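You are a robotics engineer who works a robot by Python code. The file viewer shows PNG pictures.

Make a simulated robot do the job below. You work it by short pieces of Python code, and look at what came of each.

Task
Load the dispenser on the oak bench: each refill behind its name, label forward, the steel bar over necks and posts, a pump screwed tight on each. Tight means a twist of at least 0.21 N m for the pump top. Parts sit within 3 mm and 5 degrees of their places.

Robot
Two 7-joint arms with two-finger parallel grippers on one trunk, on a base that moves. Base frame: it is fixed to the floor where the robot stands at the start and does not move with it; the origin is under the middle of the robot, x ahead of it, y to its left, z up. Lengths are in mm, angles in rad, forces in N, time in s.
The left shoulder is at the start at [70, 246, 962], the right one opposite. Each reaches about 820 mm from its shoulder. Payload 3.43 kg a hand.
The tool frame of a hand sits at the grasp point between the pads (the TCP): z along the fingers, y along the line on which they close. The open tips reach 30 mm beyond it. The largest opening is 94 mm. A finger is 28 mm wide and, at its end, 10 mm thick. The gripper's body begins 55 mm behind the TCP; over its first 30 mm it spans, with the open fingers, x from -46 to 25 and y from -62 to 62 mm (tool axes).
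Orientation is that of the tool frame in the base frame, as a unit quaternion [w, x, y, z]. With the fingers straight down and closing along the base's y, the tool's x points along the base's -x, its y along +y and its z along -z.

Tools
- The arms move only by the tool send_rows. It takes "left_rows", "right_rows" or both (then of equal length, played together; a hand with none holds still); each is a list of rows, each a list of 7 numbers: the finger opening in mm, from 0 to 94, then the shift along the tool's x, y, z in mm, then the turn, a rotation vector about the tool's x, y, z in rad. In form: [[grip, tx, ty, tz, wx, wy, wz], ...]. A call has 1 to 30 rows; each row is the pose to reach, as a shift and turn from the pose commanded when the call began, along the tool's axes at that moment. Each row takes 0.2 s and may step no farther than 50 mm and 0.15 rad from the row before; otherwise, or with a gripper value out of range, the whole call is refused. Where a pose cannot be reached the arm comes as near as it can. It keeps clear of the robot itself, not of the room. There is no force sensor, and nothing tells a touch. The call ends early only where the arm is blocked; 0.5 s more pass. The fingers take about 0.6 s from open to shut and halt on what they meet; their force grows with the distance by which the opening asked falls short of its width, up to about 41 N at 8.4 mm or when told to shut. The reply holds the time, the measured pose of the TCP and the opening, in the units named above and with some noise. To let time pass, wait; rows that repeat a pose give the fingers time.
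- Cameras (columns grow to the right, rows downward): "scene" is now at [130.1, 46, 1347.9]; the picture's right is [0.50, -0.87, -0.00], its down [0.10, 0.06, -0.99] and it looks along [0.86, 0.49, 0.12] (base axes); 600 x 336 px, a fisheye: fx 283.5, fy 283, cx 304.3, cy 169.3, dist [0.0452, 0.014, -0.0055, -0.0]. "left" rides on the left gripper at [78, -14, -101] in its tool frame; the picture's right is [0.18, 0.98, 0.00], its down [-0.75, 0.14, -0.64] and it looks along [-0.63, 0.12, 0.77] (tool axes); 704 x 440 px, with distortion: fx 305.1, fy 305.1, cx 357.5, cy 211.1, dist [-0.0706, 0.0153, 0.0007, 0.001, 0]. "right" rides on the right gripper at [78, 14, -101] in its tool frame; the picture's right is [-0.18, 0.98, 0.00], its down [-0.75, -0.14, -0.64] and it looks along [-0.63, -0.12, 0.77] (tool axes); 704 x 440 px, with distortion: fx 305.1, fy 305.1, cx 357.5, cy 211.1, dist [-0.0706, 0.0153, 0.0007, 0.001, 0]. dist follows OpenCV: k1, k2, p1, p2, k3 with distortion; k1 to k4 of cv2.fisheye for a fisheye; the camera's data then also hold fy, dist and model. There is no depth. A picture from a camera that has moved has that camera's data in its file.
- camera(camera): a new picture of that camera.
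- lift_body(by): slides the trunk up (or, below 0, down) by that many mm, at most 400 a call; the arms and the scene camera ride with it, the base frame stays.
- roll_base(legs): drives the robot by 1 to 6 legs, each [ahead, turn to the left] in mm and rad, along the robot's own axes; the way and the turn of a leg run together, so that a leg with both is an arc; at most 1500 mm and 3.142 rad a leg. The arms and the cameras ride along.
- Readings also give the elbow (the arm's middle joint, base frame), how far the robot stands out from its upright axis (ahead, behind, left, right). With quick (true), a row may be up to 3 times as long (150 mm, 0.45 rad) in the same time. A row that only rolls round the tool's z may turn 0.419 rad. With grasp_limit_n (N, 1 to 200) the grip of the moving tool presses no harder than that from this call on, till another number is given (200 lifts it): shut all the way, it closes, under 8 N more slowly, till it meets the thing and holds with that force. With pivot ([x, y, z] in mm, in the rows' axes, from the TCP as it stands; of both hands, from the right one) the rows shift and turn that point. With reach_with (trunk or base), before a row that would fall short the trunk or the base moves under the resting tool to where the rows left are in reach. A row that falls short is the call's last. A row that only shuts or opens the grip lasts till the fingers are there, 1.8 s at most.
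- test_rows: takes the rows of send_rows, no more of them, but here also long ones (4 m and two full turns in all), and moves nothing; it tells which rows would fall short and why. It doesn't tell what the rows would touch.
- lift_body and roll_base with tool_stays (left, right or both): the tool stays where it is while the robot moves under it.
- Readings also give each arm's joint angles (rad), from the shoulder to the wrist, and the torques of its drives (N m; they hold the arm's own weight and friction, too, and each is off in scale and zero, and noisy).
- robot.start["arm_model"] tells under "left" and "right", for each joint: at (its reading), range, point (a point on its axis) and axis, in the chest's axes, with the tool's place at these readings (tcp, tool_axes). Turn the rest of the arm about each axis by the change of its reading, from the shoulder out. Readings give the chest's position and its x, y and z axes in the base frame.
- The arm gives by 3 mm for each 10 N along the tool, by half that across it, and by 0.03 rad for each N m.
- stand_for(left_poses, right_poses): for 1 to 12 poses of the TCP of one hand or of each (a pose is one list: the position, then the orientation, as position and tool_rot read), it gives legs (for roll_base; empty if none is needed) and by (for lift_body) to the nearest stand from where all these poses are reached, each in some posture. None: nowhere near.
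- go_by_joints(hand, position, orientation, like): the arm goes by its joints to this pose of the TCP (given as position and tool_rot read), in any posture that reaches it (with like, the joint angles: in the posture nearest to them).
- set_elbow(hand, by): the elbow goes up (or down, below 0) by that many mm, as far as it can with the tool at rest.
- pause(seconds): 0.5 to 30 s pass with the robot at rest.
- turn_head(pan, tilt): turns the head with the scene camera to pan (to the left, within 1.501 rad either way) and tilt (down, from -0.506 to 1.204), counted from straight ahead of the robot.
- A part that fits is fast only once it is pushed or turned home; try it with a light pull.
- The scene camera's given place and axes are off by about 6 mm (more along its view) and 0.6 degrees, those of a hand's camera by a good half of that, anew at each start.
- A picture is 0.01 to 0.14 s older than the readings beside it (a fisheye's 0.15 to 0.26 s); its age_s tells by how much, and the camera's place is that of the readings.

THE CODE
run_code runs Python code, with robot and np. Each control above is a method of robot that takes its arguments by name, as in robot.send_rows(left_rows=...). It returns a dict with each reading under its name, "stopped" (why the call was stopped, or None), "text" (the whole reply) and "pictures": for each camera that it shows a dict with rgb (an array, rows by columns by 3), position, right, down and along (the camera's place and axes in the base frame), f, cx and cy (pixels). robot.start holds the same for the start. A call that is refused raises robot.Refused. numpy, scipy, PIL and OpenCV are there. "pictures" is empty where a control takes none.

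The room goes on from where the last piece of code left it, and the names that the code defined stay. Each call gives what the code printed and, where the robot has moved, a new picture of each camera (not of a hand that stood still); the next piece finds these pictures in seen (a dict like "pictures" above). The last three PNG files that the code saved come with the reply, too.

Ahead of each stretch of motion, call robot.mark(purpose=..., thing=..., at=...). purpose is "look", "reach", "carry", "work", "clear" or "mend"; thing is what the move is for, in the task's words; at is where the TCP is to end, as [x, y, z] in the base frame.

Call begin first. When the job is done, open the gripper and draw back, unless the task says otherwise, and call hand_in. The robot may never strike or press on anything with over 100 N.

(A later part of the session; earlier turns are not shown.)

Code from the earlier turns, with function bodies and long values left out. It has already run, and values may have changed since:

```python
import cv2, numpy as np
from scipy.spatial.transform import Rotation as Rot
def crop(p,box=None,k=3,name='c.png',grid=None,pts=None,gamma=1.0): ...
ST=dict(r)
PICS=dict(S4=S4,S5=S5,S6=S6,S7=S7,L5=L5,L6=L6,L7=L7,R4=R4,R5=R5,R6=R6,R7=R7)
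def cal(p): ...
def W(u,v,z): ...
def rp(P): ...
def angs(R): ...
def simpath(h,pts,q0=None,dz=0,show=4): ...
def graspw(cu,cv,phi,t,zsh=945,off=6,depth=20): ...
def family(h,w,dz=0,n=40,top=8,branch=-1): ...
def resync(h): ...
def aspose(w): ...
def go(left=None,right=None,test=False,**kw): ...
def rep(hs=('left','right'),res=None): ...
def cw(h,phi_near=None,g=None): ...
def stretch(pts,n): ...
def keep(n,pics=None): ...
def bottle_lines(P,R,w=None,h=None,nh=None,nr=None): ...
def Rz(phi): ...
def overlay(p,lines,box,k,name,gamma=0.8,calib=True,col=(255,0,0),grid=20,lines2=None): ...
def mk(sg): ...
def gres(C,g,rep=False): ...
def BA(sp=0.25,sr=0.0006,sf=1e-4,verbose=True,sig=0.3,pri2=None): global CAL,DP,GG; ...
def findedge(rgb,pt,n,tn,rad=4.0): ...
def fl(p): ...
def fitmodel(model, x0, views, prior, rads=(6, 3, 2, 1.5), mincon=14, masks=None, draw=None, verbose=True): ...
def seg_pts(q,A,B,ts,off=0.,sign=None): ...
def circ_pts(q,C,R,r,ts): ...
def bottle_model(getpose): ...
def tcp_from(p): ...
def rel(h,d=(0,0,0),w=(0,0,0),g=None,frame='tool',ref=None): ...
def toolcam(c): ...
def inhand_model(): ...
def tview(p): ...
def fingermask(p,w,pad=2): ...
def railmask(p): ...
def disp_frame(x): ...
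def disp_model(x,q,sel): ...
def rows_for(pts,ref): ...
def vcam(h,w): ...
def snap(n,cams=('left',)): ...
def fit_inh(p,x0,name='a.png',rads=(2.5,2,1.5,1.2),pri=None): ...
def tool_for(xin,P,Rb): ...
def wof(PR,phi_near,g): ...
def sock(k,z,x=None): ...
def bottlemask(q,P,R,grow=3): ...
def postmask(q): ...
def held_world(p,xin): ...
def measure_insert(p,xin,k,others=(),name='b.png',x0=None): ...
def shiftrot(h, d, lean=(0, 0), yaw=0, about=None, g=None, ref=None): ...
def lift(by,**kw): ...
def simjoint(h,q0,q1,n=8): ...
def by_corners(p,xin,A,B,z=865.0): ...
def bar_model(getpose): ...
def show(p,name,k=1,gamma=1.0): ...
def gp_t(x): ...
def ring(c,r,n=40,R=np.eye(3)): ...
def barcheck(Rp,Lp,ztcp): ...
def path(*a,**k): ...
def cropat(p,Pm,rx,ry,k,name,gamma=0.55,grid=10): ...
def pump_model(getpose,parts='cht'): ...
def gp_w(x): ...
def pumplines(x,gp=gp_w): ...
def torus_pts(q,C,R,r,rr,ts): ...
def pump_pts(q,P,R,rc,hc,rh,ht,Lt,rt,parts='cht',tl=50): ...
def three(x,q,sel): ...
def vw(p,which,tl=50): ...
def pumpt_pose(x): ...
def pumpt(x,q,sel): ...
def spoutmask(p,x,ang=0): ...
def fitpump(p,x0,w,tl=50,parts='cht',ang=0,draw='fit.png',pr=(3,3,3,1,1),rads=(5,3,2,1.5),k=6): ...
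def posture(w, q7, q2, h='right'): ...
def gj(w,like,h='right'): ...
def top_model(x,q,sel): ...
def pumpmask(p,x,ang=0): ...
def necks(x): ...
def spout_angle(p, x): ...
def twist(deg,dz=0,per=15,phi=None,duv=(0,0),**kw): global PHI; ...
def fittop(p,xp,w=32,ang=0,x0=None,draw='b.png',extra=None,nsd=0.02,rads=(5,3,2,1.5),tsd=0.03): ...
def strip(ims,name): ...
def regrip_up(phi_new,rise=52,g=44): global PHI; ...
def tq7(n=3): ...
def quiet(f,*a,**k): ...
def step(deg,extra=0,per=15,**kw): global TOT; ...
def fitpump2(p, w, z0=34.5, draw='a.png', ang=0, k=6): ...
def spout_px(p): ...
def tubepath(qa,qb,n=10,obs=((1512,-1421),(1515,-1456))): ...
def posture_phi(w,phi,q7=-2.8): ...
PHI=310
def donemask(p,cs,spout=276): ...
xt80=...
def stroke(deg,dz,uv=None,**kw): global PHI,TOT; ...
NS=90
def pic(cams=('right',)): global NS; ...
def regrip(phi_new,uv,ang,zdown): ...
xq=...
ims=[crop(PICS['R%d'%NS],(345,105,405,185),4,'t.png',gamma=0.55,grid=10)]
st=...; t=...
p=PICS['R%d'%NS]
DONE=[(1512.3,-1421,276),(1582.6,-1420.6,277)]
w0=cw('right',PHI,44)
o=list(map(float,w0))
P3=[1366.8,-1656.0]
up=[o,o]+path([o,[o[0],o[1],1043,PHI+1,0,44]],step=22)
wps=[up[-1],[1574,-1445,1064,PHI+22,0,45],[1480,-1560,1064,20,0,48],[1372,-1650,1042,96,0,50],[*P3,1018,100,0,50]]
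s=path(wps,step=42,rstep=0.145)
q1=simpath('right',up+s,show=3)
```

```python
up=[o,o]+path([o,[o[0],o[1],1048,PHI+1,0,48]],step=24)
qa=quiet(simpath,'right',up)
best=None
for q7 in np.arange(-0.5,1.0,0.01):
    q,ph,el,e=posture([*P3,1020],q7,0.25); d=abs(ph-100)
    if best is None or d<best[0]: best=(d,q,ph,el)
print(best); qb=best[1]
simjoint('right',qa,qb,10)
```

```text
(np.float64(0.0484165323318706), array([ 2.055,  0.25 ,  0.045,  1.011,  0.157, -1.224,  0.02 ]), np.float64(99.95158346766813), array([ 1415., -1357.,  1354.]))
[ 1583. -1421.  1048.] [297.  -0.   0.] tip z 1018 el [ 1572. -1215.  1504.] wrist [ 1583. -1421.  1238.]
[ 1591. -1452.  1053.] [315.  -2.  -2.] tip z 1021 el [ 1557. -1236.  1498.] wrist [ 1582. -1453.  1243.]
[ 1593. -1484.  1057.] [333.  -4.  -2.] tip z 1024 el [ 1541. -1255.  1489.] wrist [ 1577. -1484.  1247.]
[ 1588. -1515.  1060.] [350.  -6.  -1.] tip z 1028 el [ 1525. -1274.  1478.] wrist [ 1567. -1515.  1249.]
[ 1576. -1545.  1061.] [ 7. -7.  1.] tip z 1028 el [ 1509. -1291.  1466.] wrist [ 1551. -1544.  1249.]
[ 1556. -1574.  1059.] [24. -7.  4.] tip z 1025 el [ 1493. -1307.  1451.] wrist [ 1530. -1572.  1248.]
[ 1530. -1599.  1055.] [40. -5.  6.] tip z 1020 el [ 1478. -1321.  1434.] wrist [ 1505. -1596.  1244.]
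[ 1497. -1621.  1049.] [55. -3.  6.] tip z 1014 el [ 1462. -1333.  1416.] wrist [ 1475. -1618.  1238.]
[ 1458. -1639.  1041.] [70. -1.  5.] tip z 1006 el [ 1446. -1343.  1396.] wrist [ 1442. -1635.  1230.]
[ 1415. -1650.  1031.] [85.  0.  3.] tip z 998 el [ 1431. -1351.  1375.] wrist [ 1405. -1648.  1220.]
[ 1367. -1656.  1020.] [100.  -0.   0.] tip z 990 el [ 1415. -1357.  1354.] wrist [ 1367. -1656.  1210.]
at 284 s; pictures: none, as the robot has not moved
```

```python
robot.mark(purpose='clear',thing='pump',at=list(W(o[0],o[1],1048)))
r=go(right=up); assert not r['stopped']
p=pic(); RM=p
robot.mark(purpose='reach',thing='pump',at=list(W(*P3,974)))
gj([*P3,1023,100,0],qb); PHI=100
p=pic(('right','scene')); xp=fitpump2(p,48,z0=82,ang=10)
Pt,Rt=tcp_from(p); c=rp(Pt+Rt@xp[:3]); print(c, rp(Pt))
show(RM,'rm.png',2,0.7)
```

```text
right [ 1581.1 -1418.4  1049.1] ang [297.   -0.2   0.2] g 47.6 q [2.826, -0.267, 0.23, 2.224, 0.494, -0.656, 2.833] el [ 1577. -1214.  1506.] | err [-1.5  2.2  1.1] [-0.004  0.003  0.   ]
    tq [11.53, 4.53, -1.06, -3.6, -0.21, -0.09, 0.03] t 285.7 chest z 1249.4
right [ 1366.4 -1656.2  1023.5] ang [100.   -0.1  -0. ] g 47.6 q [2.059, 0.248, 0.042, 1.016, 0.159, -1.223, 0.019] el [ 1414. -1357.  1358.] | err [-0.4 -0.2  0.5] [0.001 0.002 0.   ]
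    tq [20.83, -1.58, 0.93, -5.89, -0.1, 0.09, 0.12] t 289.1 chest z 1252.0
fit [-0.618 -1.733 81.937 -0.036 -0.011] sd [0.186 0.077 0.362 0.109 0.101] n 61 med 0.12585969374340106
[ 1366.102 -1655.516   940.411] [ 1367.761 -1654.851  1022.349]
at 289 s; pictures: scene, right, a.png, rm.png
```

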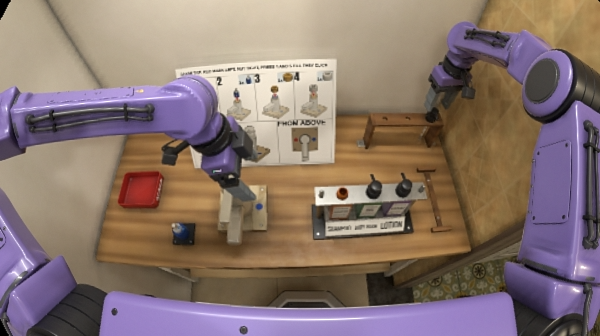

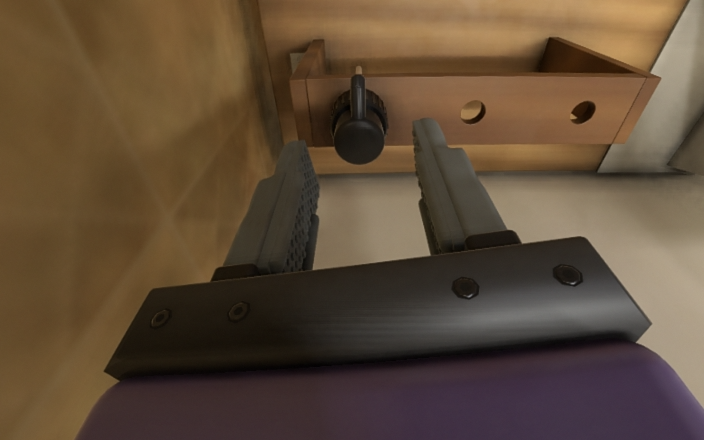

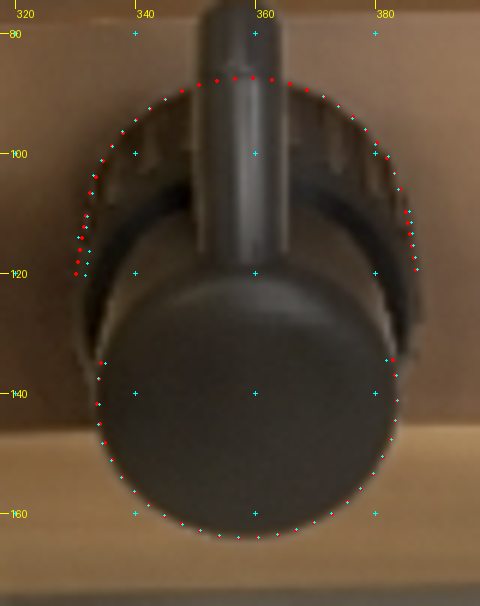

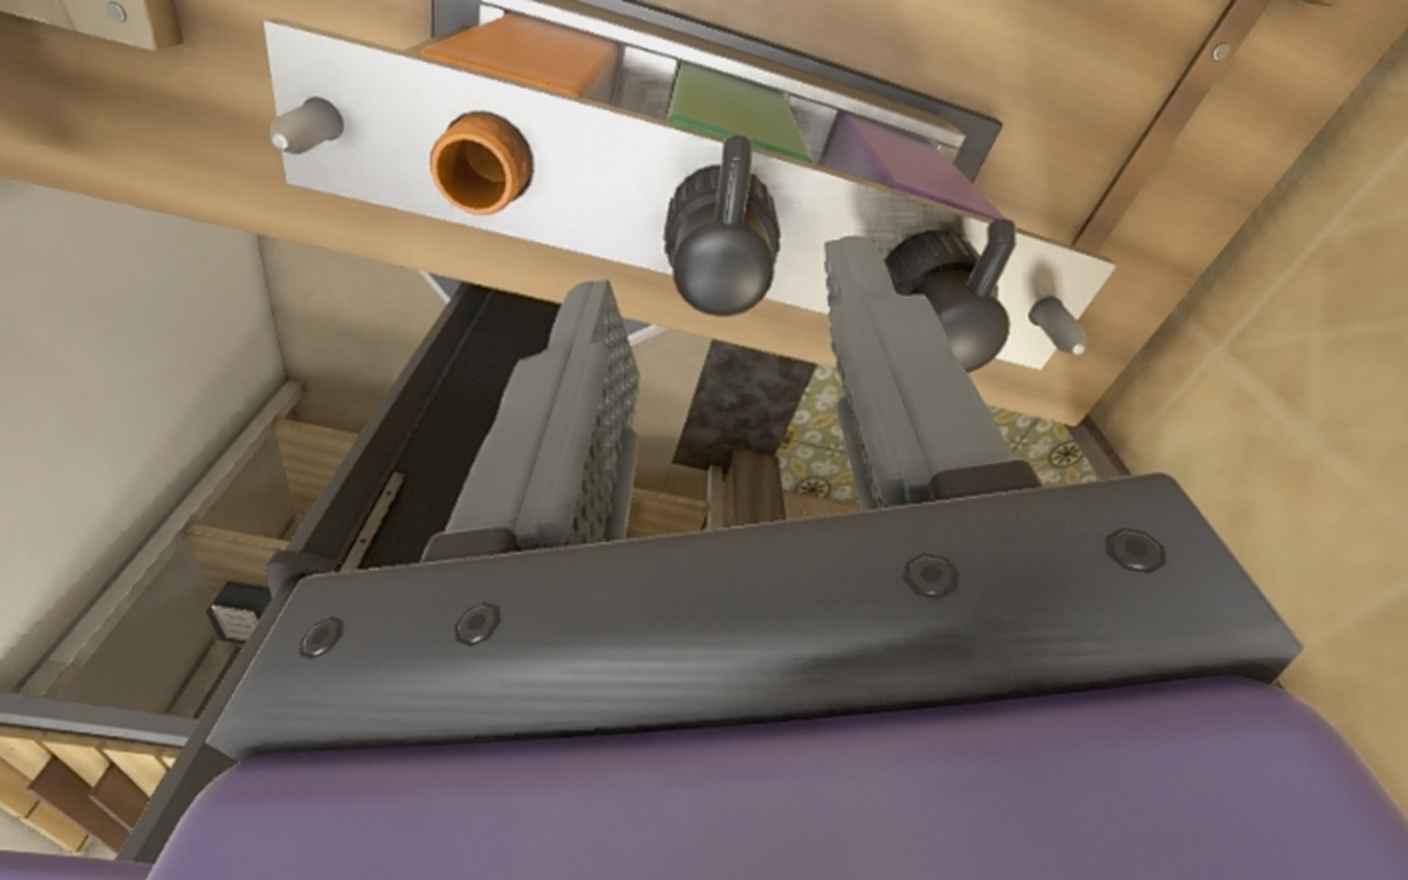

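```python
w0=cw('right',PHI,48); w=[1365.8,-1656.3,974.2,100,0,44]
go(right=path([w0,w],step=18))
p=pic(); xp=fitpump2(p,44,ang=10)
if abs(xp[0])<0.9 and abs(xp[1])<2:
    w=cw('right',PHI,0)
    go(right=[w],grasp_limit_n=24)
    assert 29<ST['right_grip_width']<34
    robot.mark(purpose='carry',thing='pump',at=list(W(1653.0,-1419.3,1005)))
    w2=list(w); w2[2]=1130
    go(right=path([w,w2],step=26))
    p=pic(); xp=fitpump(p,[xp[0],0,xp[2],0,0],32,tl=55,pr=(3,3,3,1,1),k=5,rads=(3,2,1.5),ang=10,draw='b.png')
    tgt=[1653.0,-1419.3,1130]
    d,qb,ph,el=posture_phi(tgt,320,-2.6); print(qb,ph,el)
    tubepath(ST['right_joint angles'],qb,obs=((1582,-1421),(1587,-1456),(1516,-1456),(1640,-1597)))
```

```text
right [ 1365.3 -1658.2   973.2] ang [99.9 -0.2 -0.1] g 44.2 q [1.936, 0.248, 0.052, 0.948, 0.15, -1.159, -0.012] el [ 1416. -1368.  1323.] | err [-0.5 -1.9 -1. ] [0.001 0.004 0.002]
    tq [20.64, -1.37, 0.81, -5.89, -0.2, 0.06, 0.08] t 290.4 chest z 1252.0
fit [ 1.417 -0.197 32.464 -0.013 -0.022] sd [0.175 0.081 0.222 0.097 0.106] n 57 med 0.16052505341842788
at 290 s; pictures: scene, right, a.png
```

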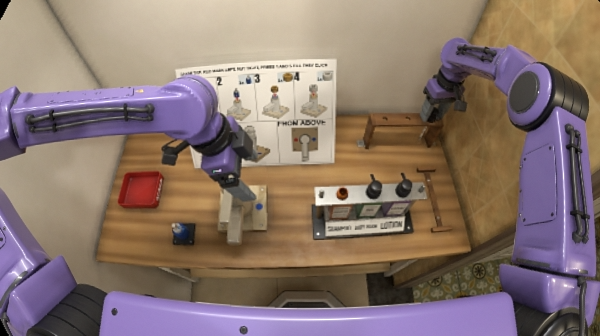

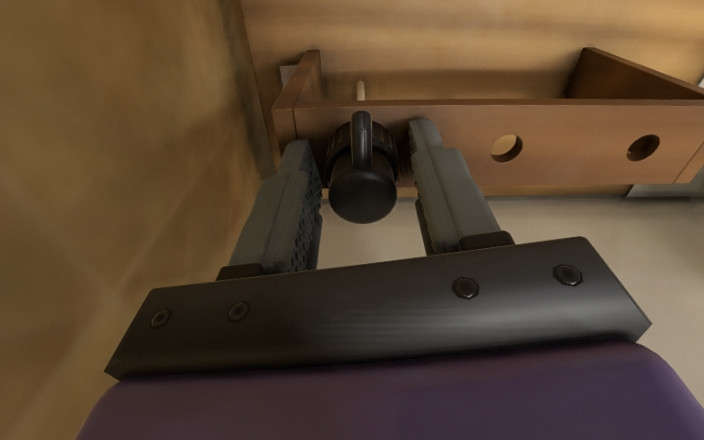

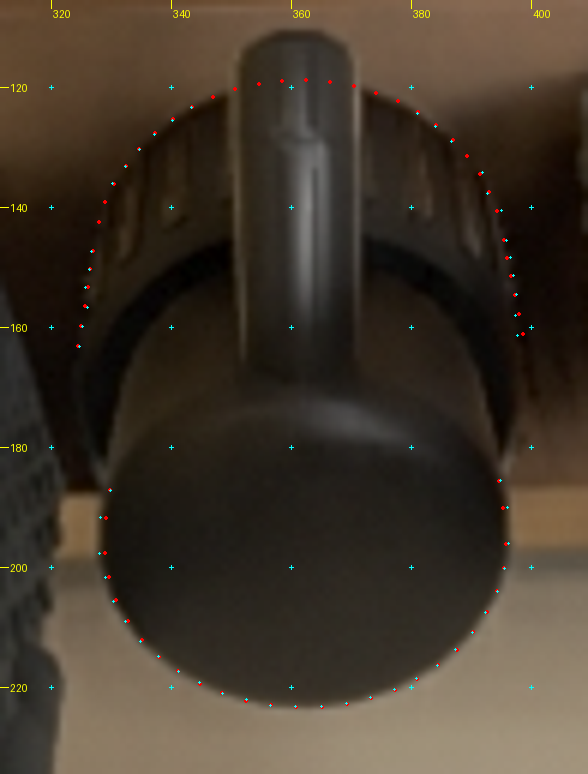

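```python
go(right=[[1365.7,-1655.6,974.8,100,0,44]])
p=pic(); xp=fitpump2(p,44,z0=33.5,ang=10)
if abs(xp[0])<1.1 and abs(xp[1])<2:
    w=cw('right',PHI,0)
    go(right=[w],grasp_limit_n=24)
    assert 29<ST['right_grip_width']<34
    robot.mark(purpose='carry',thing='pump',at=list(W(1653.0,-1419.3,1005)))
    w2=list(w); w2[2]=1130
    go(right=path([w,w2],step=26))
    p=pic(); xp=fitpump(p,[xp[0],0,xp[2],0,0],32,tl=55,pr=(3,3,3,1,1),k=5,rads=(3,2,1.5),ang=10,draw='b.png')
    tgt=[1653.0,-1419.3,1130]
    d,qb,ph,el=posture_phi(tgt,320,-2.6); print(qb,ph,el)
    tubepath(ST['right_joint angles'],qb,obs=((1582,-1421),(1587,-1456),(1516,-1456),(1640,-1597)))
```

```text
right [ 1365.1 -1658.3   973. ] ang [99.9 -0.2 -0.1] g 44.2 q [1.941, 0.248, 0.051, 0.958, 0.148, -1.154, -0.012] el [ 1416. -1367.  1326.] | err [-0.6 -2.7 -1.8] [0.001 0.004 0.002]
    tq [21.17, -0.46, 1.17, -5.71, -0.11, 0.12, 0.08] t 290.9 chest z 1252.0
fit [ 0.68  -0.501 32.821 -0.02  -0.03 ] sd [0.17  0.079 0.218 0.098 0.113] n 55 med 0.16221155579682991
right [ 1365.4 -1657.8   975.5] ang [99.9 -0.2 -0.1] g 31.8 q [1.943, 0.248, 0.051, 0.958, 0.148, -1.155, -0.012] el [ 1418. -1369.  1326.] | err [-0.3 -2.2  0.7] [0.001 0.004 0.002]
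    tq [20.55, -0.52, 1.14, -6.52, -0.03, -0.13, 0.02] t 291.6 chest z 1252.0
right [ 1363.5 -1654.6  1131.9] ang [99.9 -0.2 -0.1] g 31.8 q [2.243, 0.25, 0.037, 0.998, 0.23, -1.473, 0.11] el [ 1417. -1336.  1407.] | err [-2.2  1.   1.9] [0.001 0.004 0.002]
    tq [19.61, -1.33, 1.87, -7.01, -0.03, -0.14, 0.09] t 293.6 chest z 1252.0
fit [ 0.381 -0.003 33.662 -0.006 -0.122] sd [0.172 0.066 0.254 0.098 0.138] n 52 med 0.1329091357710169
[ 2.578  0.38   0.807  2.097 -0.45  -1.206 -2.6  ] 319.62170744890295 [ 1401. -1260.  1475.]
[ 1363. -1654.   995.] dist [320, 299, 250, 283] el [ 1416. -1333.  1404.]
[ 1398. -1635.   984.] dist [282, 260, 214, 245] el [ 1415. -1328.  1411.]
[ 1433. -1614.   977.] dist [244, 221, 179, 208] el [ 1413. -1322.  1419.]
[ 1469. -1593.   972.] dist [206, 181, 145, 172] el [ 1412. -1315.  1427.]
[ 1503. -1570.   971.] dist [169, 142, 115, 140] el [ 1411. -1309.  1434.]
[ 1535. -1547.   972.] dist [134, 104, 93, 116] el [ 1409. -1301.  1442.]
[ 1566. -1522.   975.] dist [102, 69, 83, 106] el [ 1408. -1294.  1449.]
[ 1593. -1497.   979.] dist [76, 41, 87, 111] el [ 1407. -1286.  1456.]
[ 1616. -1471.   984.] dist [61, 33, 102, 128] el [ 1405. -1278.  1463.]
[ 1637. -1445.   989.] dist [60, 51, 121, 152] el [ 1403. -1269.  1469.]
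[ 1653. -1419.   993.] dist [71, 75, 142, 178] el [ 1401. -1260.  1475.]
at 294 s; pictures: scene, right, a.png, b.png
```

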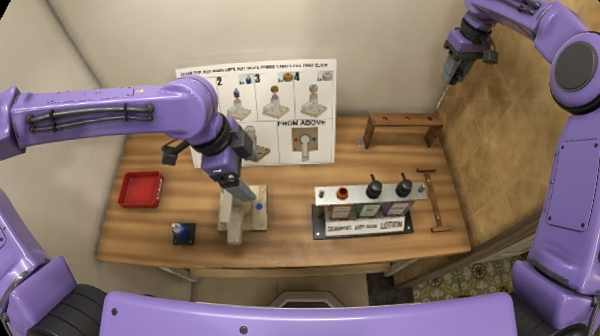

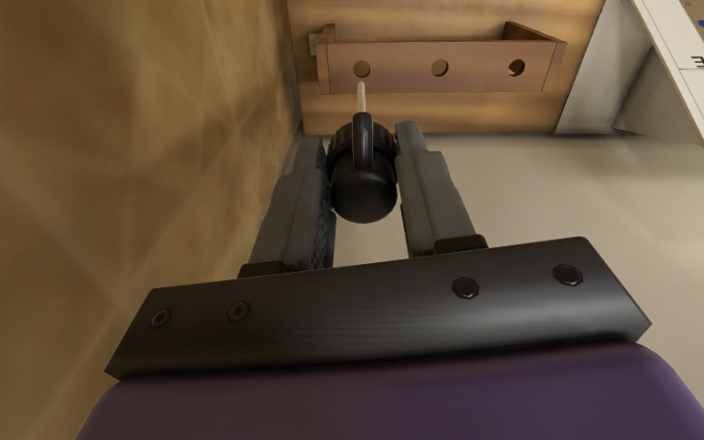

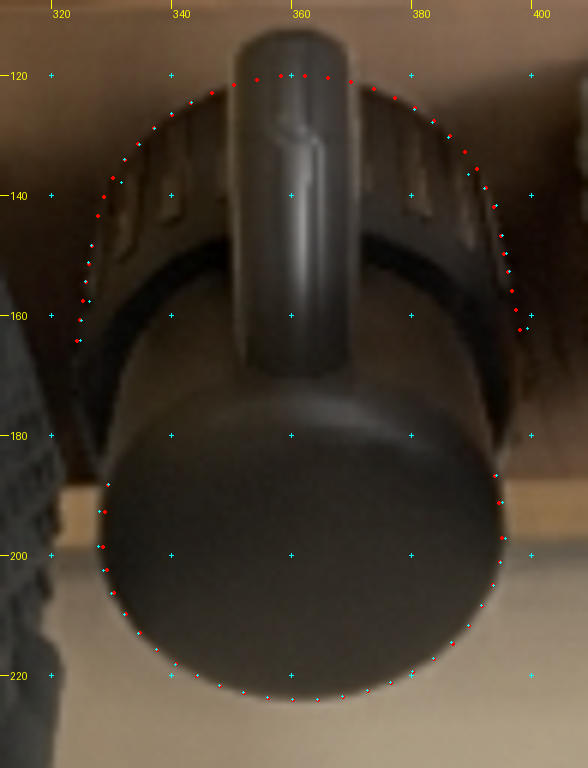

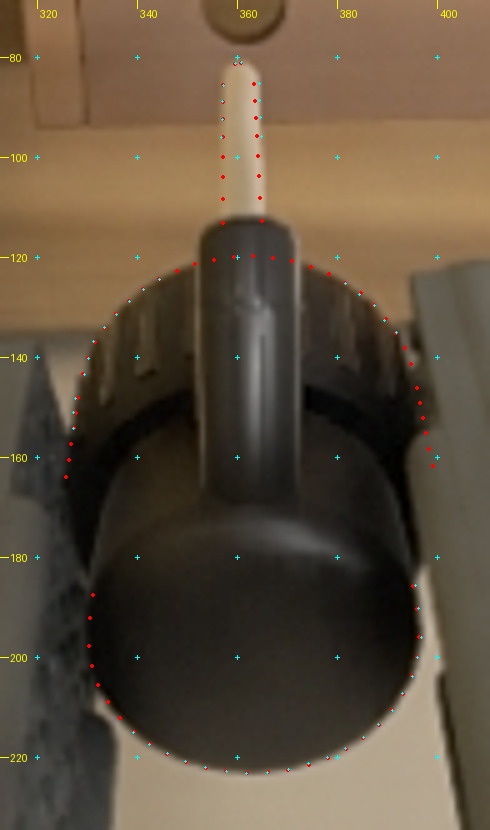

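```python
tgt=[1653.0,-1419.3,1152]
d,qb,ph,el=posture_phi(tgt,320,-2.6); print(qb,ph,el)
tubepath(ST['right_joint angles'],qb,n=5,obs=((1582,-1421),(1587,-1456)))
gj([*tgt,320,0],qb); PHI=320
p=pic(('right','left')); RA=p; LA=PICS['L%d'%NS]
xp=fitpump(p,xp,32,tl=55,pr=(3,3,3,1,1),k=5,rads=(3,2,1.5),ang=10,draw='a.png')
xtA=fitmodel(top_model,xt80,[cal(p)],[3,3,3,.5,.3,.3]+[.01]*6+[1.5,1.5,.3],rads=(3,2,1.5),masks=[pumpmask(p,xp,10)|fingermask(p,32)|donemask(p,DONE)],draw=[('b.png',4)])
Pt,Rt=tcp_from(p)
for n in necks(xtA): print(np.round(rp(n),1),np.round(Rt.T@(n-Pt),1))
P,R=pumpt_pose(xp); print('tube end tool',P-R[:,2]*102.6,'room',rp(Pt+Rt@(P-R[:,2]*102.6)))
crop(p,(335,45,385,100),16,'c.png',gamma=0.7,grid=10);
```

```text
[ 2.61   0.4    0.831  2.078 -0.392 -1.277 -2.6  ] 319.8411934177441 [ 1397. -1251.  1479.]
[ 1363. -1654.   995.] dist [320, 299] el [ 1416. -1333.  1404.]
[ 1436. -1614.   982.] dist [242, 219] el [ 1412. -1320.  1420.]
[ 1508. -1570.   982.] dist [166, 139] el [ 1409. -1306.  1437.]
[ 1571. -1521.   991.] dist [101, 67] el [ 1405. -1289.  1452.]
[ 1620. -1470.  1003.] dist [62, 36] el [ 1401. -1271.  1466.]
[ 1653. -1419.  1015.] dist [71, 75] el [ 1397. -1251.  1479.]
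right [ 1652.9 -1419.3  1152. ] ang [319.9   0.1   0.2] g 31.8 q [2.59, 0.419, 0.855, 2.077, -0.408, -1.306, -2.569] el [ 1389. -1253.  1472.] | err [-0.1 -0.   0. ] [-0.004 -0.002  0.002]
    tq [11.88, 1.19, 5.87, -5.1, -0.11, 0.04, 0.05] t 297.0 chest z 1250.7
fit [ 0.352  0.072 33.707 -0.135 -0.189] sd [0.201 0.079 0.288 0.087 0.137] n 49 med 0.15080432344258424
fit [ 1584.469 -1420.636   962.443     0.943     0.102     0.01     -1.232     1.289    16.272    -0.376    -0.1      16.207    -0.771    -0.005    13.941] sd [0.106 0.094 0.421 0.061 0.291 0.196 0.01  0.01  0.01  0.01  0.01  0.01  0.27  0.179 0.311] n 112 med 0.05969124493779159
[ 1513.3 -1420.5   978.7] [-107.9   90.8  173.4]
[ 1584.1 -1420.8   978.6] [-53.6  45.4 173.3]
[ 1653.6 -1419.5   976.4] [ -1.2  -0.2 175.4]
tube end tool [  0.013   0.313 136.306] room [ 1654.25  -1420.693  1015.468]
at 297 s; pictures: scene, right, a.png, b.png, c.png
```

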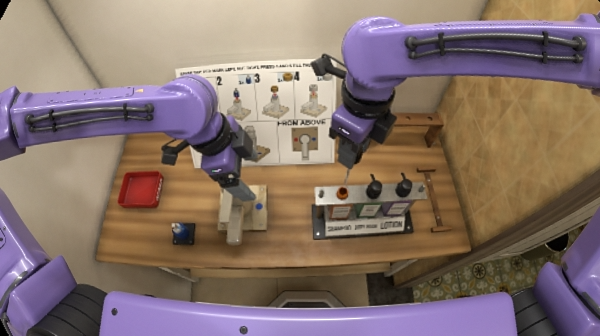

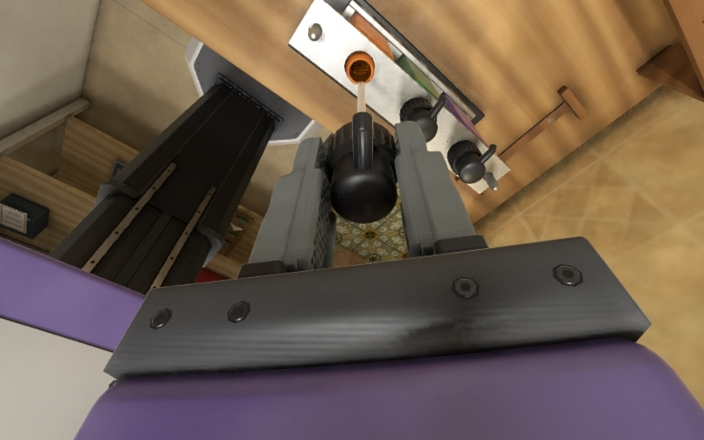

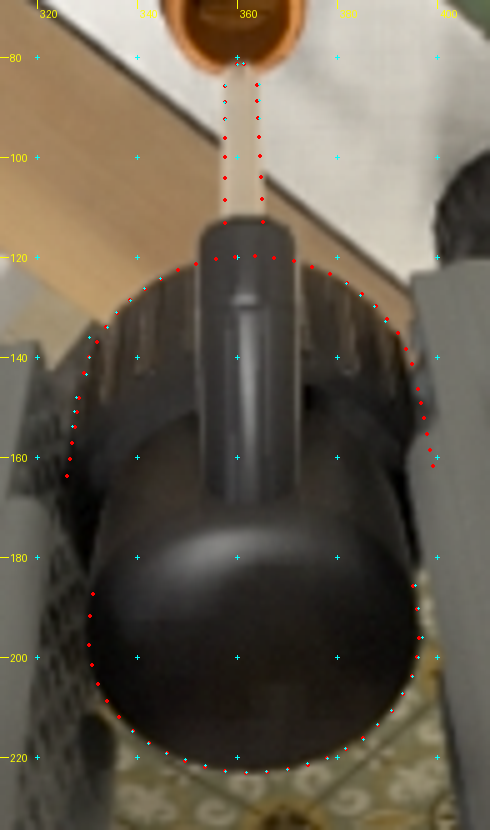

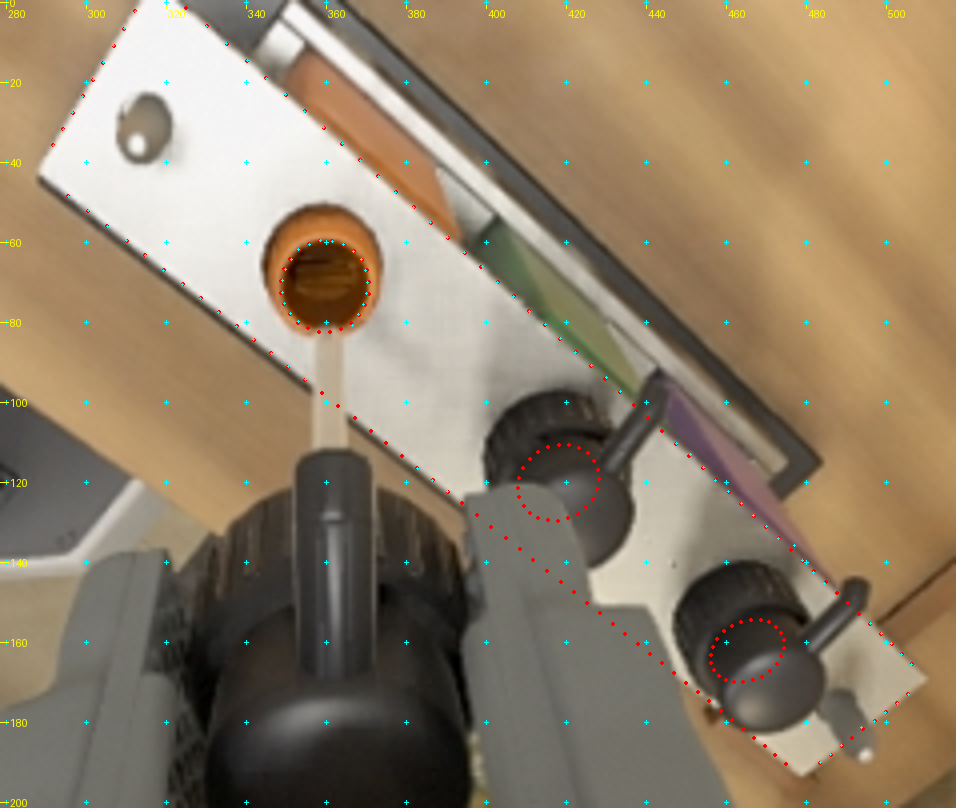

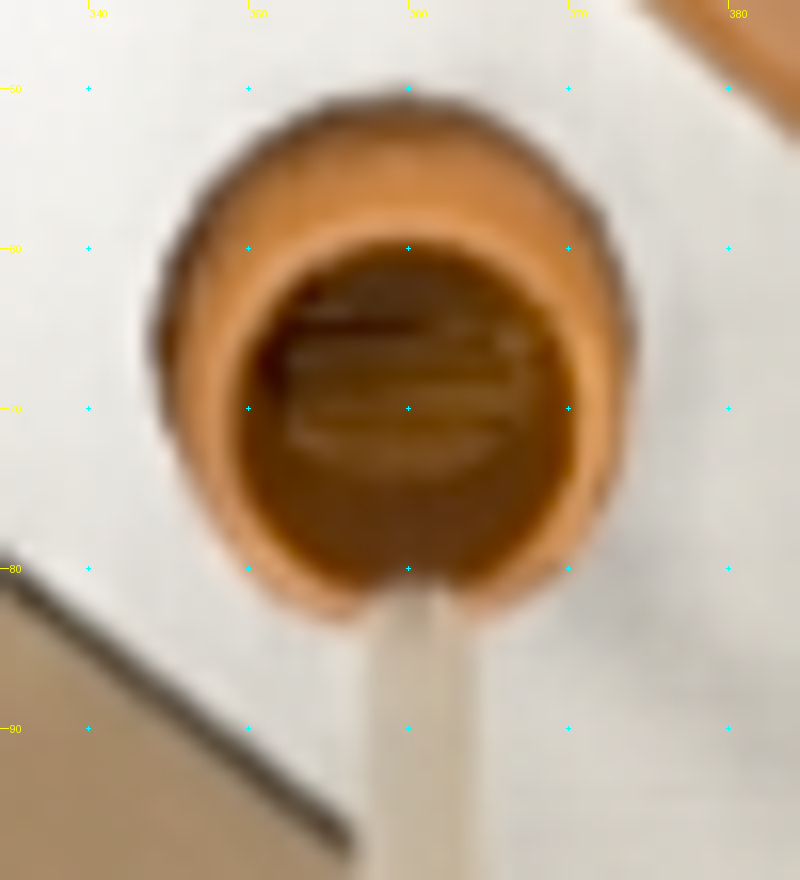

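```python
views=[(R99,xq,20,32),(RM,None,0,48),(R95,xq,20,32),(R96,xq,20,32),(RA,xp,10,32),(R92,xq,20,32)]
V=[];M=[];x0=[0,0,16.2,9.4]
for i,(p,xx,a,w_) in enumerate(views):
    q=dict(cal(p)); q['i']=i; V.append(q)
    m=fingermask(p,w_)|railmask(p)|donemask(p,DONE)
    if xx is not None: m=m|pumpmask(p,xx,a)
    M.append(m)
    xi=fitmodel(top_model,xt80,[q],[3,3,3,.5,.3,.3]+[.01]*9,rads=(5,3,2),masks=[m],verbose=False); x0+=list(xi[:6])
def barpose(y): return W(*y[:3]),Rot.from_rotvec(np.radians(W(y[4],y[5],0))).as_matrix()@Rz(y[3])
def multi(x,q,sel):
    P,R=barpose(x[4+6*q['i']:10+6*q['i']]); out=[]; w,L=44.0,259.42
    for s_ in(-1,1):
        out.append(seg_pts(q,P+R@[-L/2,s_*w/2,0],P+R@[L/2,s_*w/2,0],np.linspace(.03,.97,60)))
        out.append(seg_pts(q,P+R@[s_*L/2,-w/2,0],P+R@[s_*L/2,w/2,0],np.linspace(.1,.9,14)))
    out.append(circ_pts(q,P+R@[69.9+x[0],x[1],x[2]],R,x[3],np.linspace(0,6.283,36,endpoint=False)))
    c=R.T@(q['position']-P-R@[69.9,0,0]); a=np.arctan2(c[1],c[0])
    out.append(circ_pts(q,P+R@[69.9,0,0],R,13.3,a+np.linspace(-1.2,1.2,16)))
    return np.concatenate([o[0] for o in out]),np.concatenate([o[1] for o in out]),1
xm=fitmodel(multi,x0,V,[2,2,2,.5]+[2,2,2,.3,.3,.3]*len(V),rads=(3,2,1.5),masks=M,verbose=False,draw=[('a.png',3),('b.png',4)]+[(None,0)]*4)
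print(xm[:4]); print(xm[4:].reshape(-1,6))
```

```text
[-0.287 -0.786 16.114  9.312]
[[ 1582.039 -1419.792   961.846     0.793    -0.164     0.138]
 [ 1582.757 -1419.038   962.586     0.995    -0.236     0.167]
 [ 1584.369 -1421.29    962.293     1.001    -0.743    -0.155]
 [ 1582.63  -1419.135   962.485     0.997     0.064     0.18 ]
 [ 1584.468 -1420.685   962.734     0.935    -0.488    -0.15 ]
 [ 1581.85  -1419.653   962.634     1.034    -0.14      0.038]]
at 297 s; pictures: a.png, b.png
```

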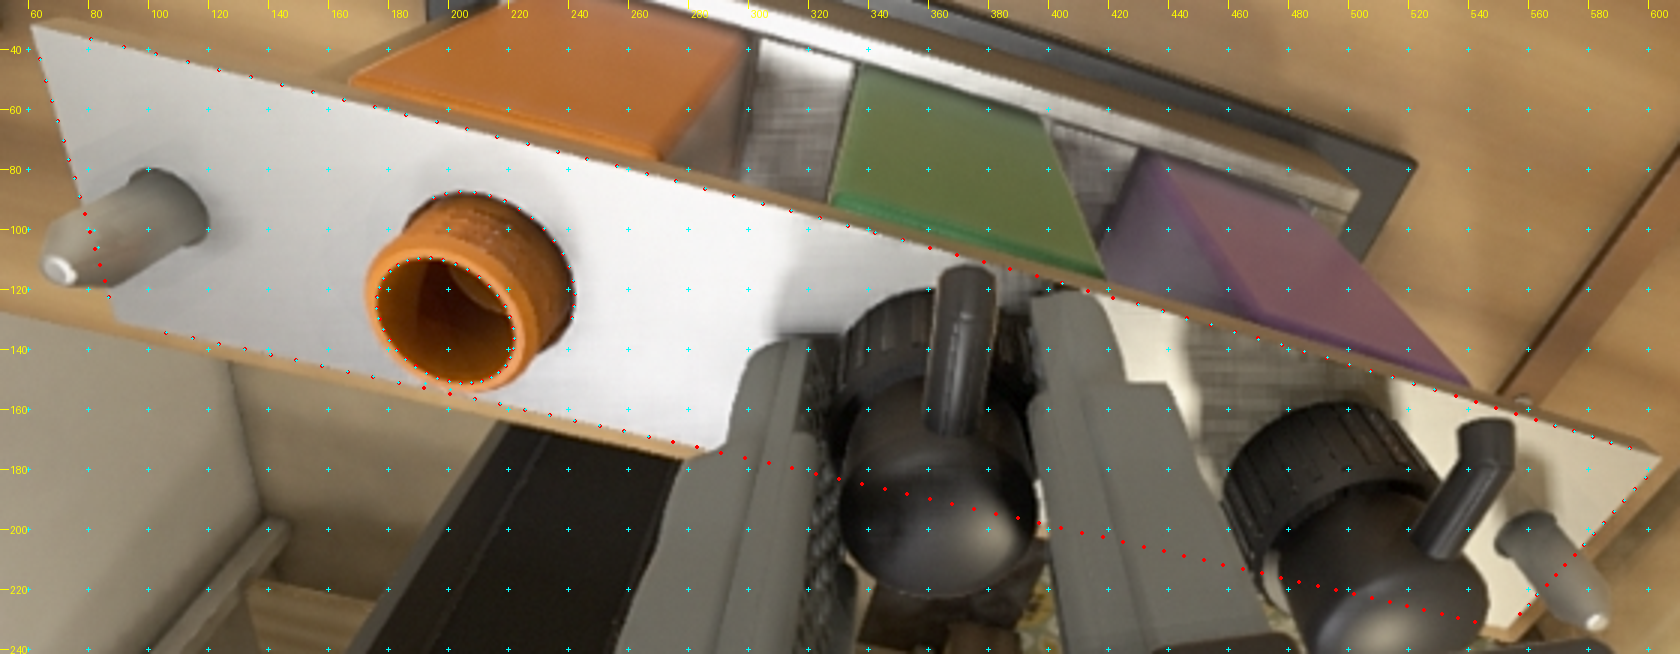

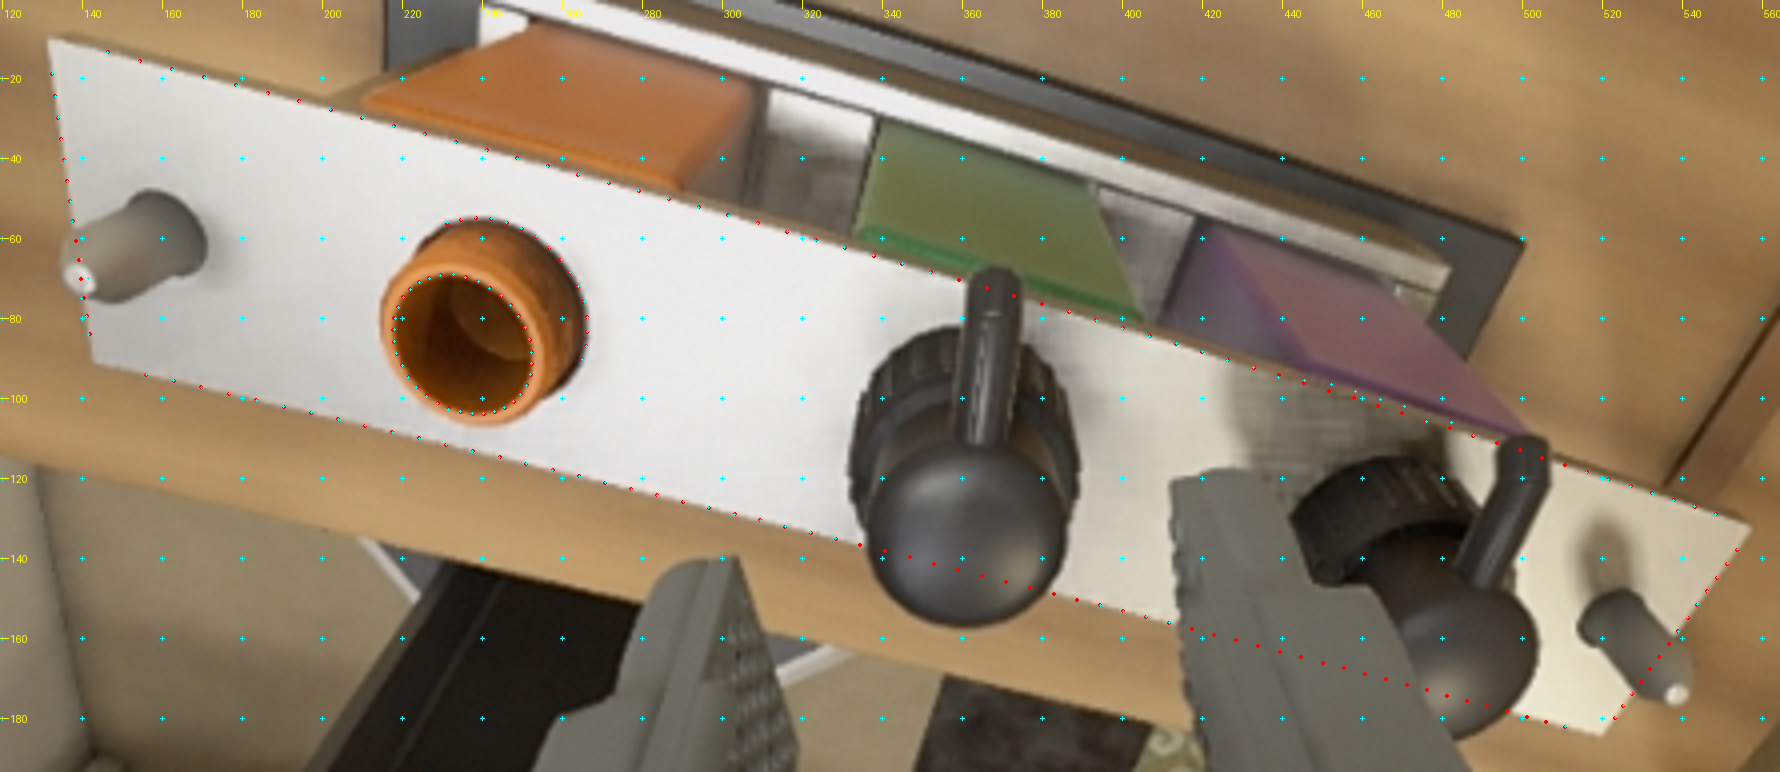

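```python
w0=cw('right',PHI,0); w=[1652.5,-1419.7,1016.5,320,0,0]
go(right=path([w0,w],step=24))
def local(x,q,sel):
    P,R=barpose(x); out=[]; w,L=44.0,259.42
    for s_ in(-1,1):
        out.append(seg_pts(q,P+R@[-L/2,s_*w/2,0],P+R@[L/2,s_*w/2,0],np.linspace(.03,.97,70)))
        out.append(seg_pts(q,P+R@[s_*L/2,-w/2,0],P+R@[s_*L/2,w/2,0],np.linspace(.1,.9,14)))
    c=R.T@(q['position']-P-R@[69.9,0,0]); a=np.arctan2(c[1],c[0])
    out.append(circ_pts(q,P+R@[69.9,0,0],R,13.3,a+np.linspace(-1.3,1.3,26)))
    return np.concatenate([o[0] for o in out]),np.concatenate([o[1] for o in out]),1
def neck3(p,xx,ang,w=32,draw='b.png'):
    m=fingermask(p,w)|railmask(p)|donemask(p,DONE)|pumpmask(p,xx,ang)
    y=fitmodel(local,[1583.2,-1420.2,962.4,0.95,0,0],[cal(p)],[3,3,3,.4,.2,.2],rads=(5,3,2,1.5),masks=[m],verbose=False,draw=[(draw,4)] if draw else None)
    P,R=barpose(y); Pt,Rt=tcp_from(p); n=Rt.T@(P+R@[69.9+xm[0],xm[1],16.2]-Pt)
    print('bar',np.round(y,2),'neck in tool',np.round(n,2),'offset to collar',np.round(n-xx[:3],2)); return n
p=pic(('right','left')); n=neck3(p,xp,10)
crop(PICS['L%d'%NS],(300,200,355,255),16,'c.png',gamma=0.6,grid=10);
```

```text
right [ 1652.5 -1420.7  1014.6] ang [319.8   0.1   0.2] g 31.8 q [2.335, 0.271, 0.709, 2.103, -0.801, -0.92, -2.527] el [ 1429. -1316.  1429.] | err [-0.  -1.  -1.9] [-0.004 -0.002  0.004]
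    tq [13.51, 1.67, 5.53, -2.95, -0.2, 0.07, 0.13] t 299.0 chest z 1250.7
bar [ 1583.34 -1418.81   962.13     0.94    -0.19     0.  ] neck in tool [-2.02 -1.21 36.77] offset to collar [-2.37 -1.28  3.06]
at 299 s; pictures: scene, right, b.png, c.png
```

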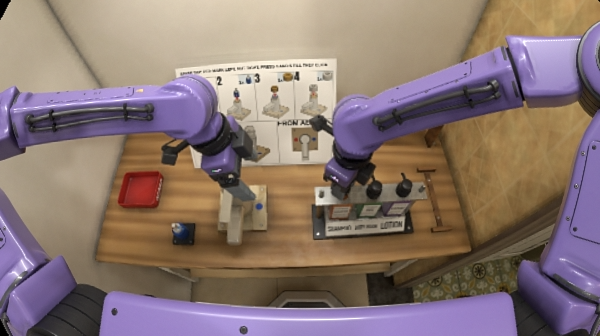

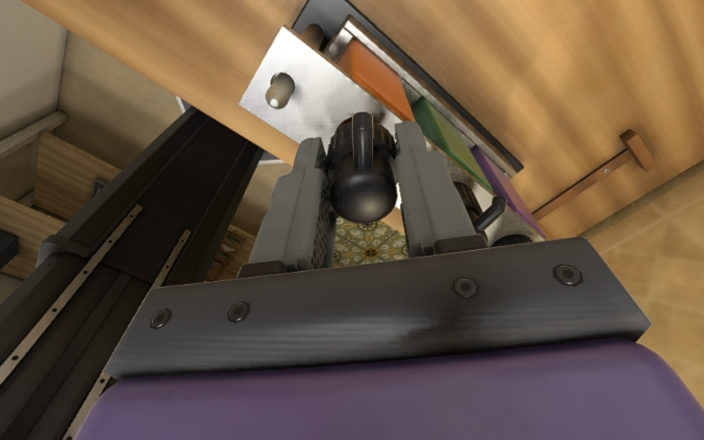

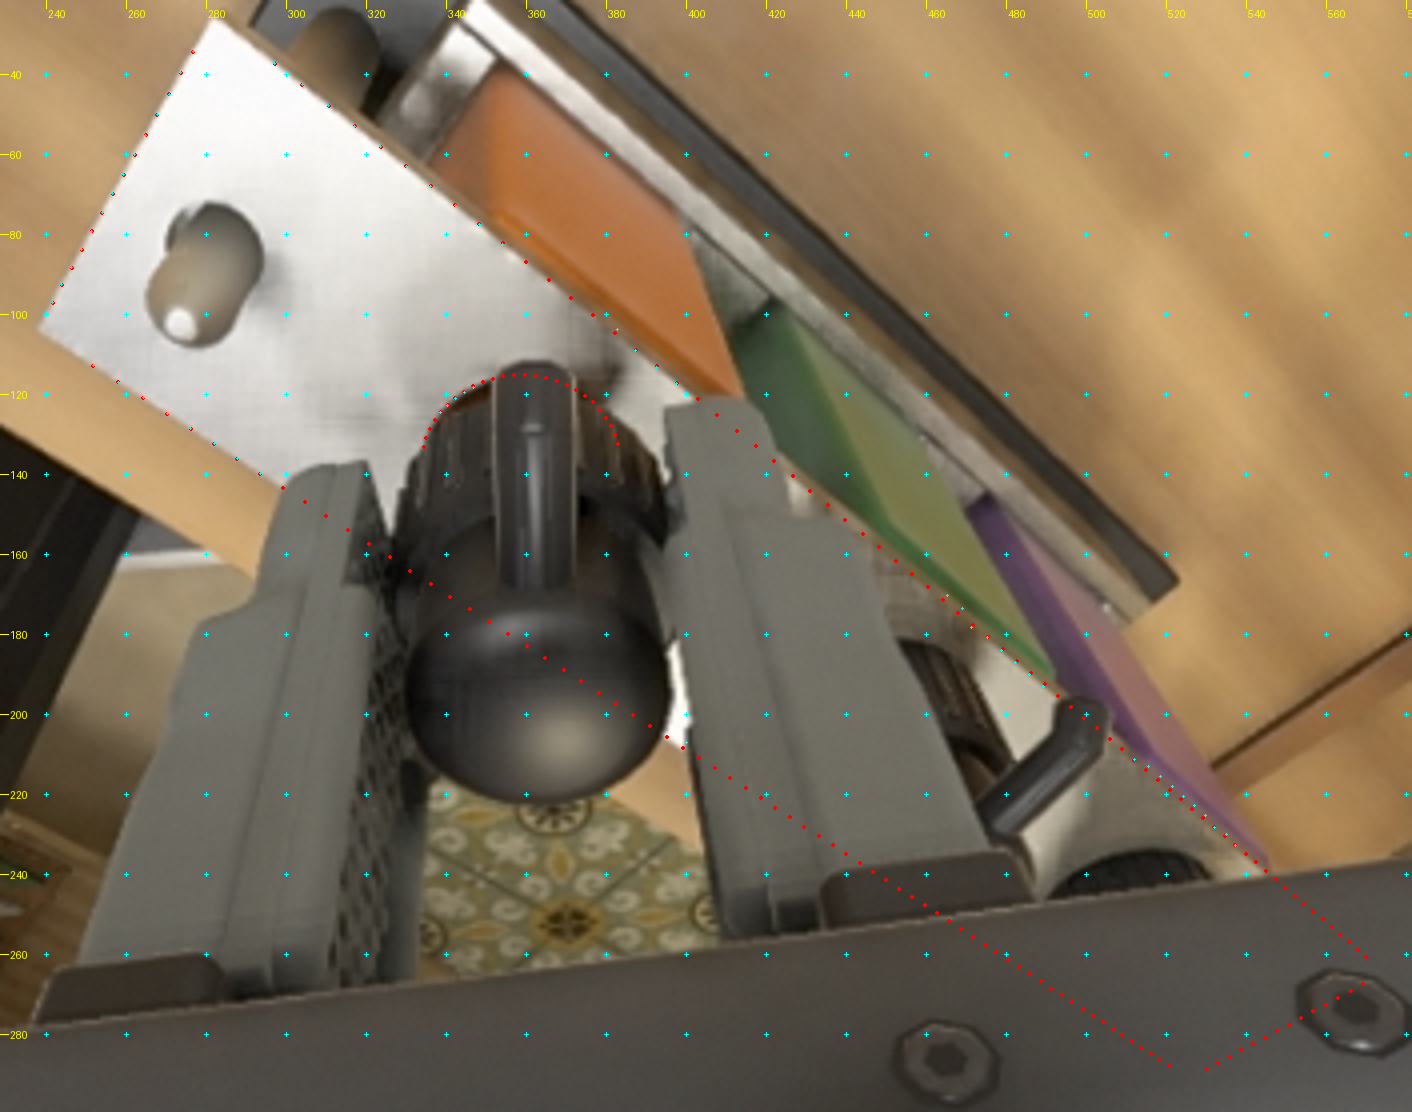

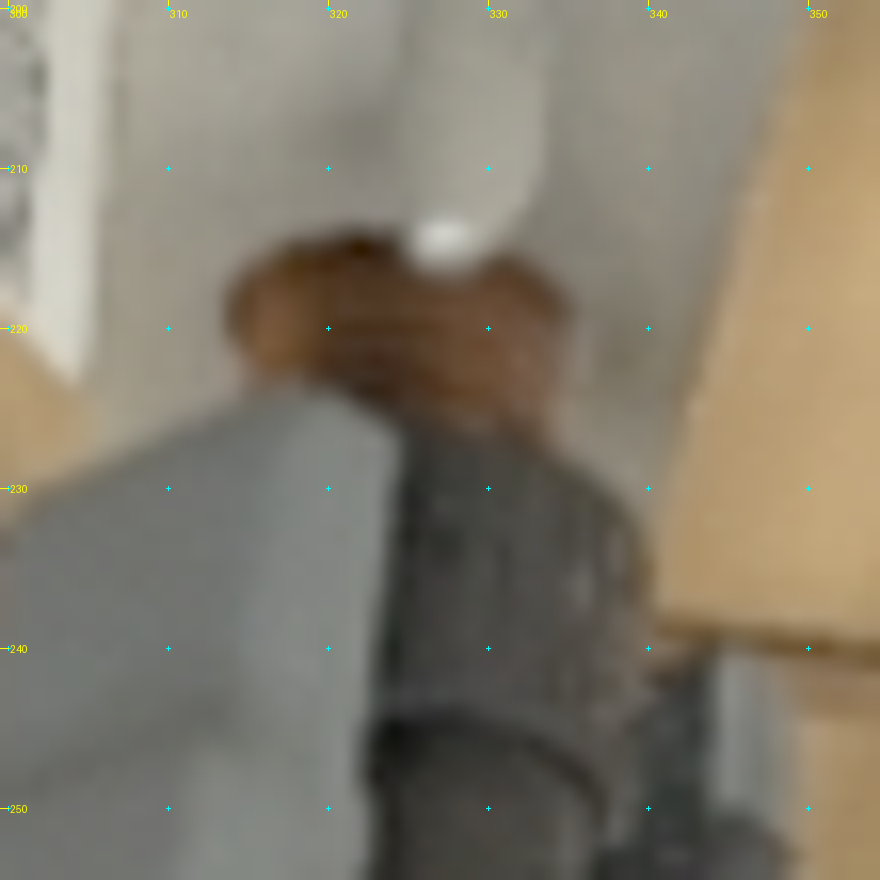

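```python
go(right=[[1651.7,-1417.7,1016.3,320,0,0]])
p=pic(); n=neck3(p,xp,10,draw=None)
```

```text
right [ 1651.9 -1418.7  1015.5] ang [319.8   0.1   0.2] g 31.8 q [2.342, 0.274, 0.707, 2.114, -0.803, -0.918, -2.525] el [ 1428. -1313.  1433.] | err [ 0.2 -1.  -0.8] [-0.004 -0.002  0.004]
    tq [14.08, 2.09, 5.9, -2.4, -0.1, -0.07, 0.06] t 299.6 chest z 1250.7
bar [ 1583.66 -1420.46   961.68     0.92    -0.12     0.03] neck in tool [ 0.31 -0.3  37.23] offset to collar [-0.04 -0.37  3.52]
at 300 s; pictures: scene
```

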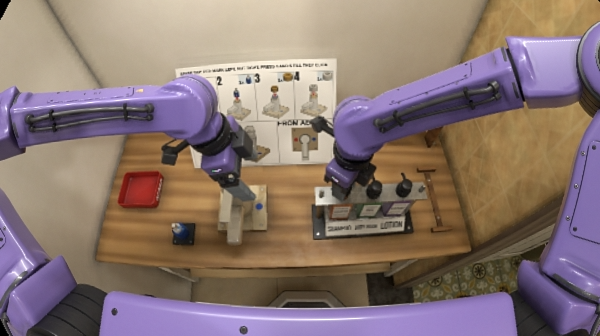

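```python
lift(-5.5)
p=pic(); n=neck3(p,xp,10,draw=None)
if n[2]-xp[2]<-0.3:
    w0=cw('right',PHI,0); w=list(w0); w[2]+=-(5.6+(n[2]-xp[2]))-2.2; print(w)
    go(right=path([w0,w],step=2.5))
    p=pic(); n=neck3(p,xp,10,draw=None)
```

```text
chest 1250.7 -> 1245.3 None
left [ 1850.3 -1420.2  1074.2] ang [ 0.8 15.   0.2] g 80.0 q [2.34, 0.841, 0.827, 2.279, -0.862, -1.096, -0.087] el [ 2183. -1286.  1376.] | err [ 0.3 -0.2 -1.3] [-0.003  0.     0.   ]
    tq [12.33, -1.81, 5.1, -3.91, -0.1, 0.0, 0.01] t 300.3 chest z 1245.3
right [ 1652.9 -1419.6  1010.4] ang [319.8   0.1   0.1] g 31.8 q [2.346, 0.267, 0.703, 2.112, -0.798, -0.909, -2.531] el [ 1429. -1312.  1427.] | err [ 1.2 -1.9 -0.4] [-0.002 -0.002  0.004]
    tq [14.14, 1.32, 5.35, -3.23, -0.11, 0.07, -0.02] t 300.3 chest z 1245.3
bar [ 1583.04 -1420.02   961.58     1.04    -0.11    -0.01] neck in tool [ 0.07 -0.28 32.3 ] offset to collar [-0.29 -0.36 -1.41]
[np.float64(1651.7), np.float64(-1417.7), np.float64(1004.4061041613076), np.float64(320.0), np.float64(-0.0), 0]
right [ 1652.2 -1417.3  1006.8] ang [319.9   0.    0.2] g 31.8 q [2.339, 0.262, 0.698, 2.115, -0.812, -0.895, -2.527] el [ 1432. -1317.  1426.] | err [0.5 0.4 2.4] [-0.004 -0.     0.002]
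    tq [11.21, 1.41, 4.73, -0.99, 0.06, 0.18, 0.0] t 301.4 chest z 1245.4
bar [ 1583.22 -1420.3    961.65     1.24     0.01    -0.01] neck in tool [ 0.62  0.34 28.52] offset to collar [ 0.27  0.26 -5.18]
at 301 s; pictures: scene, right, left
```

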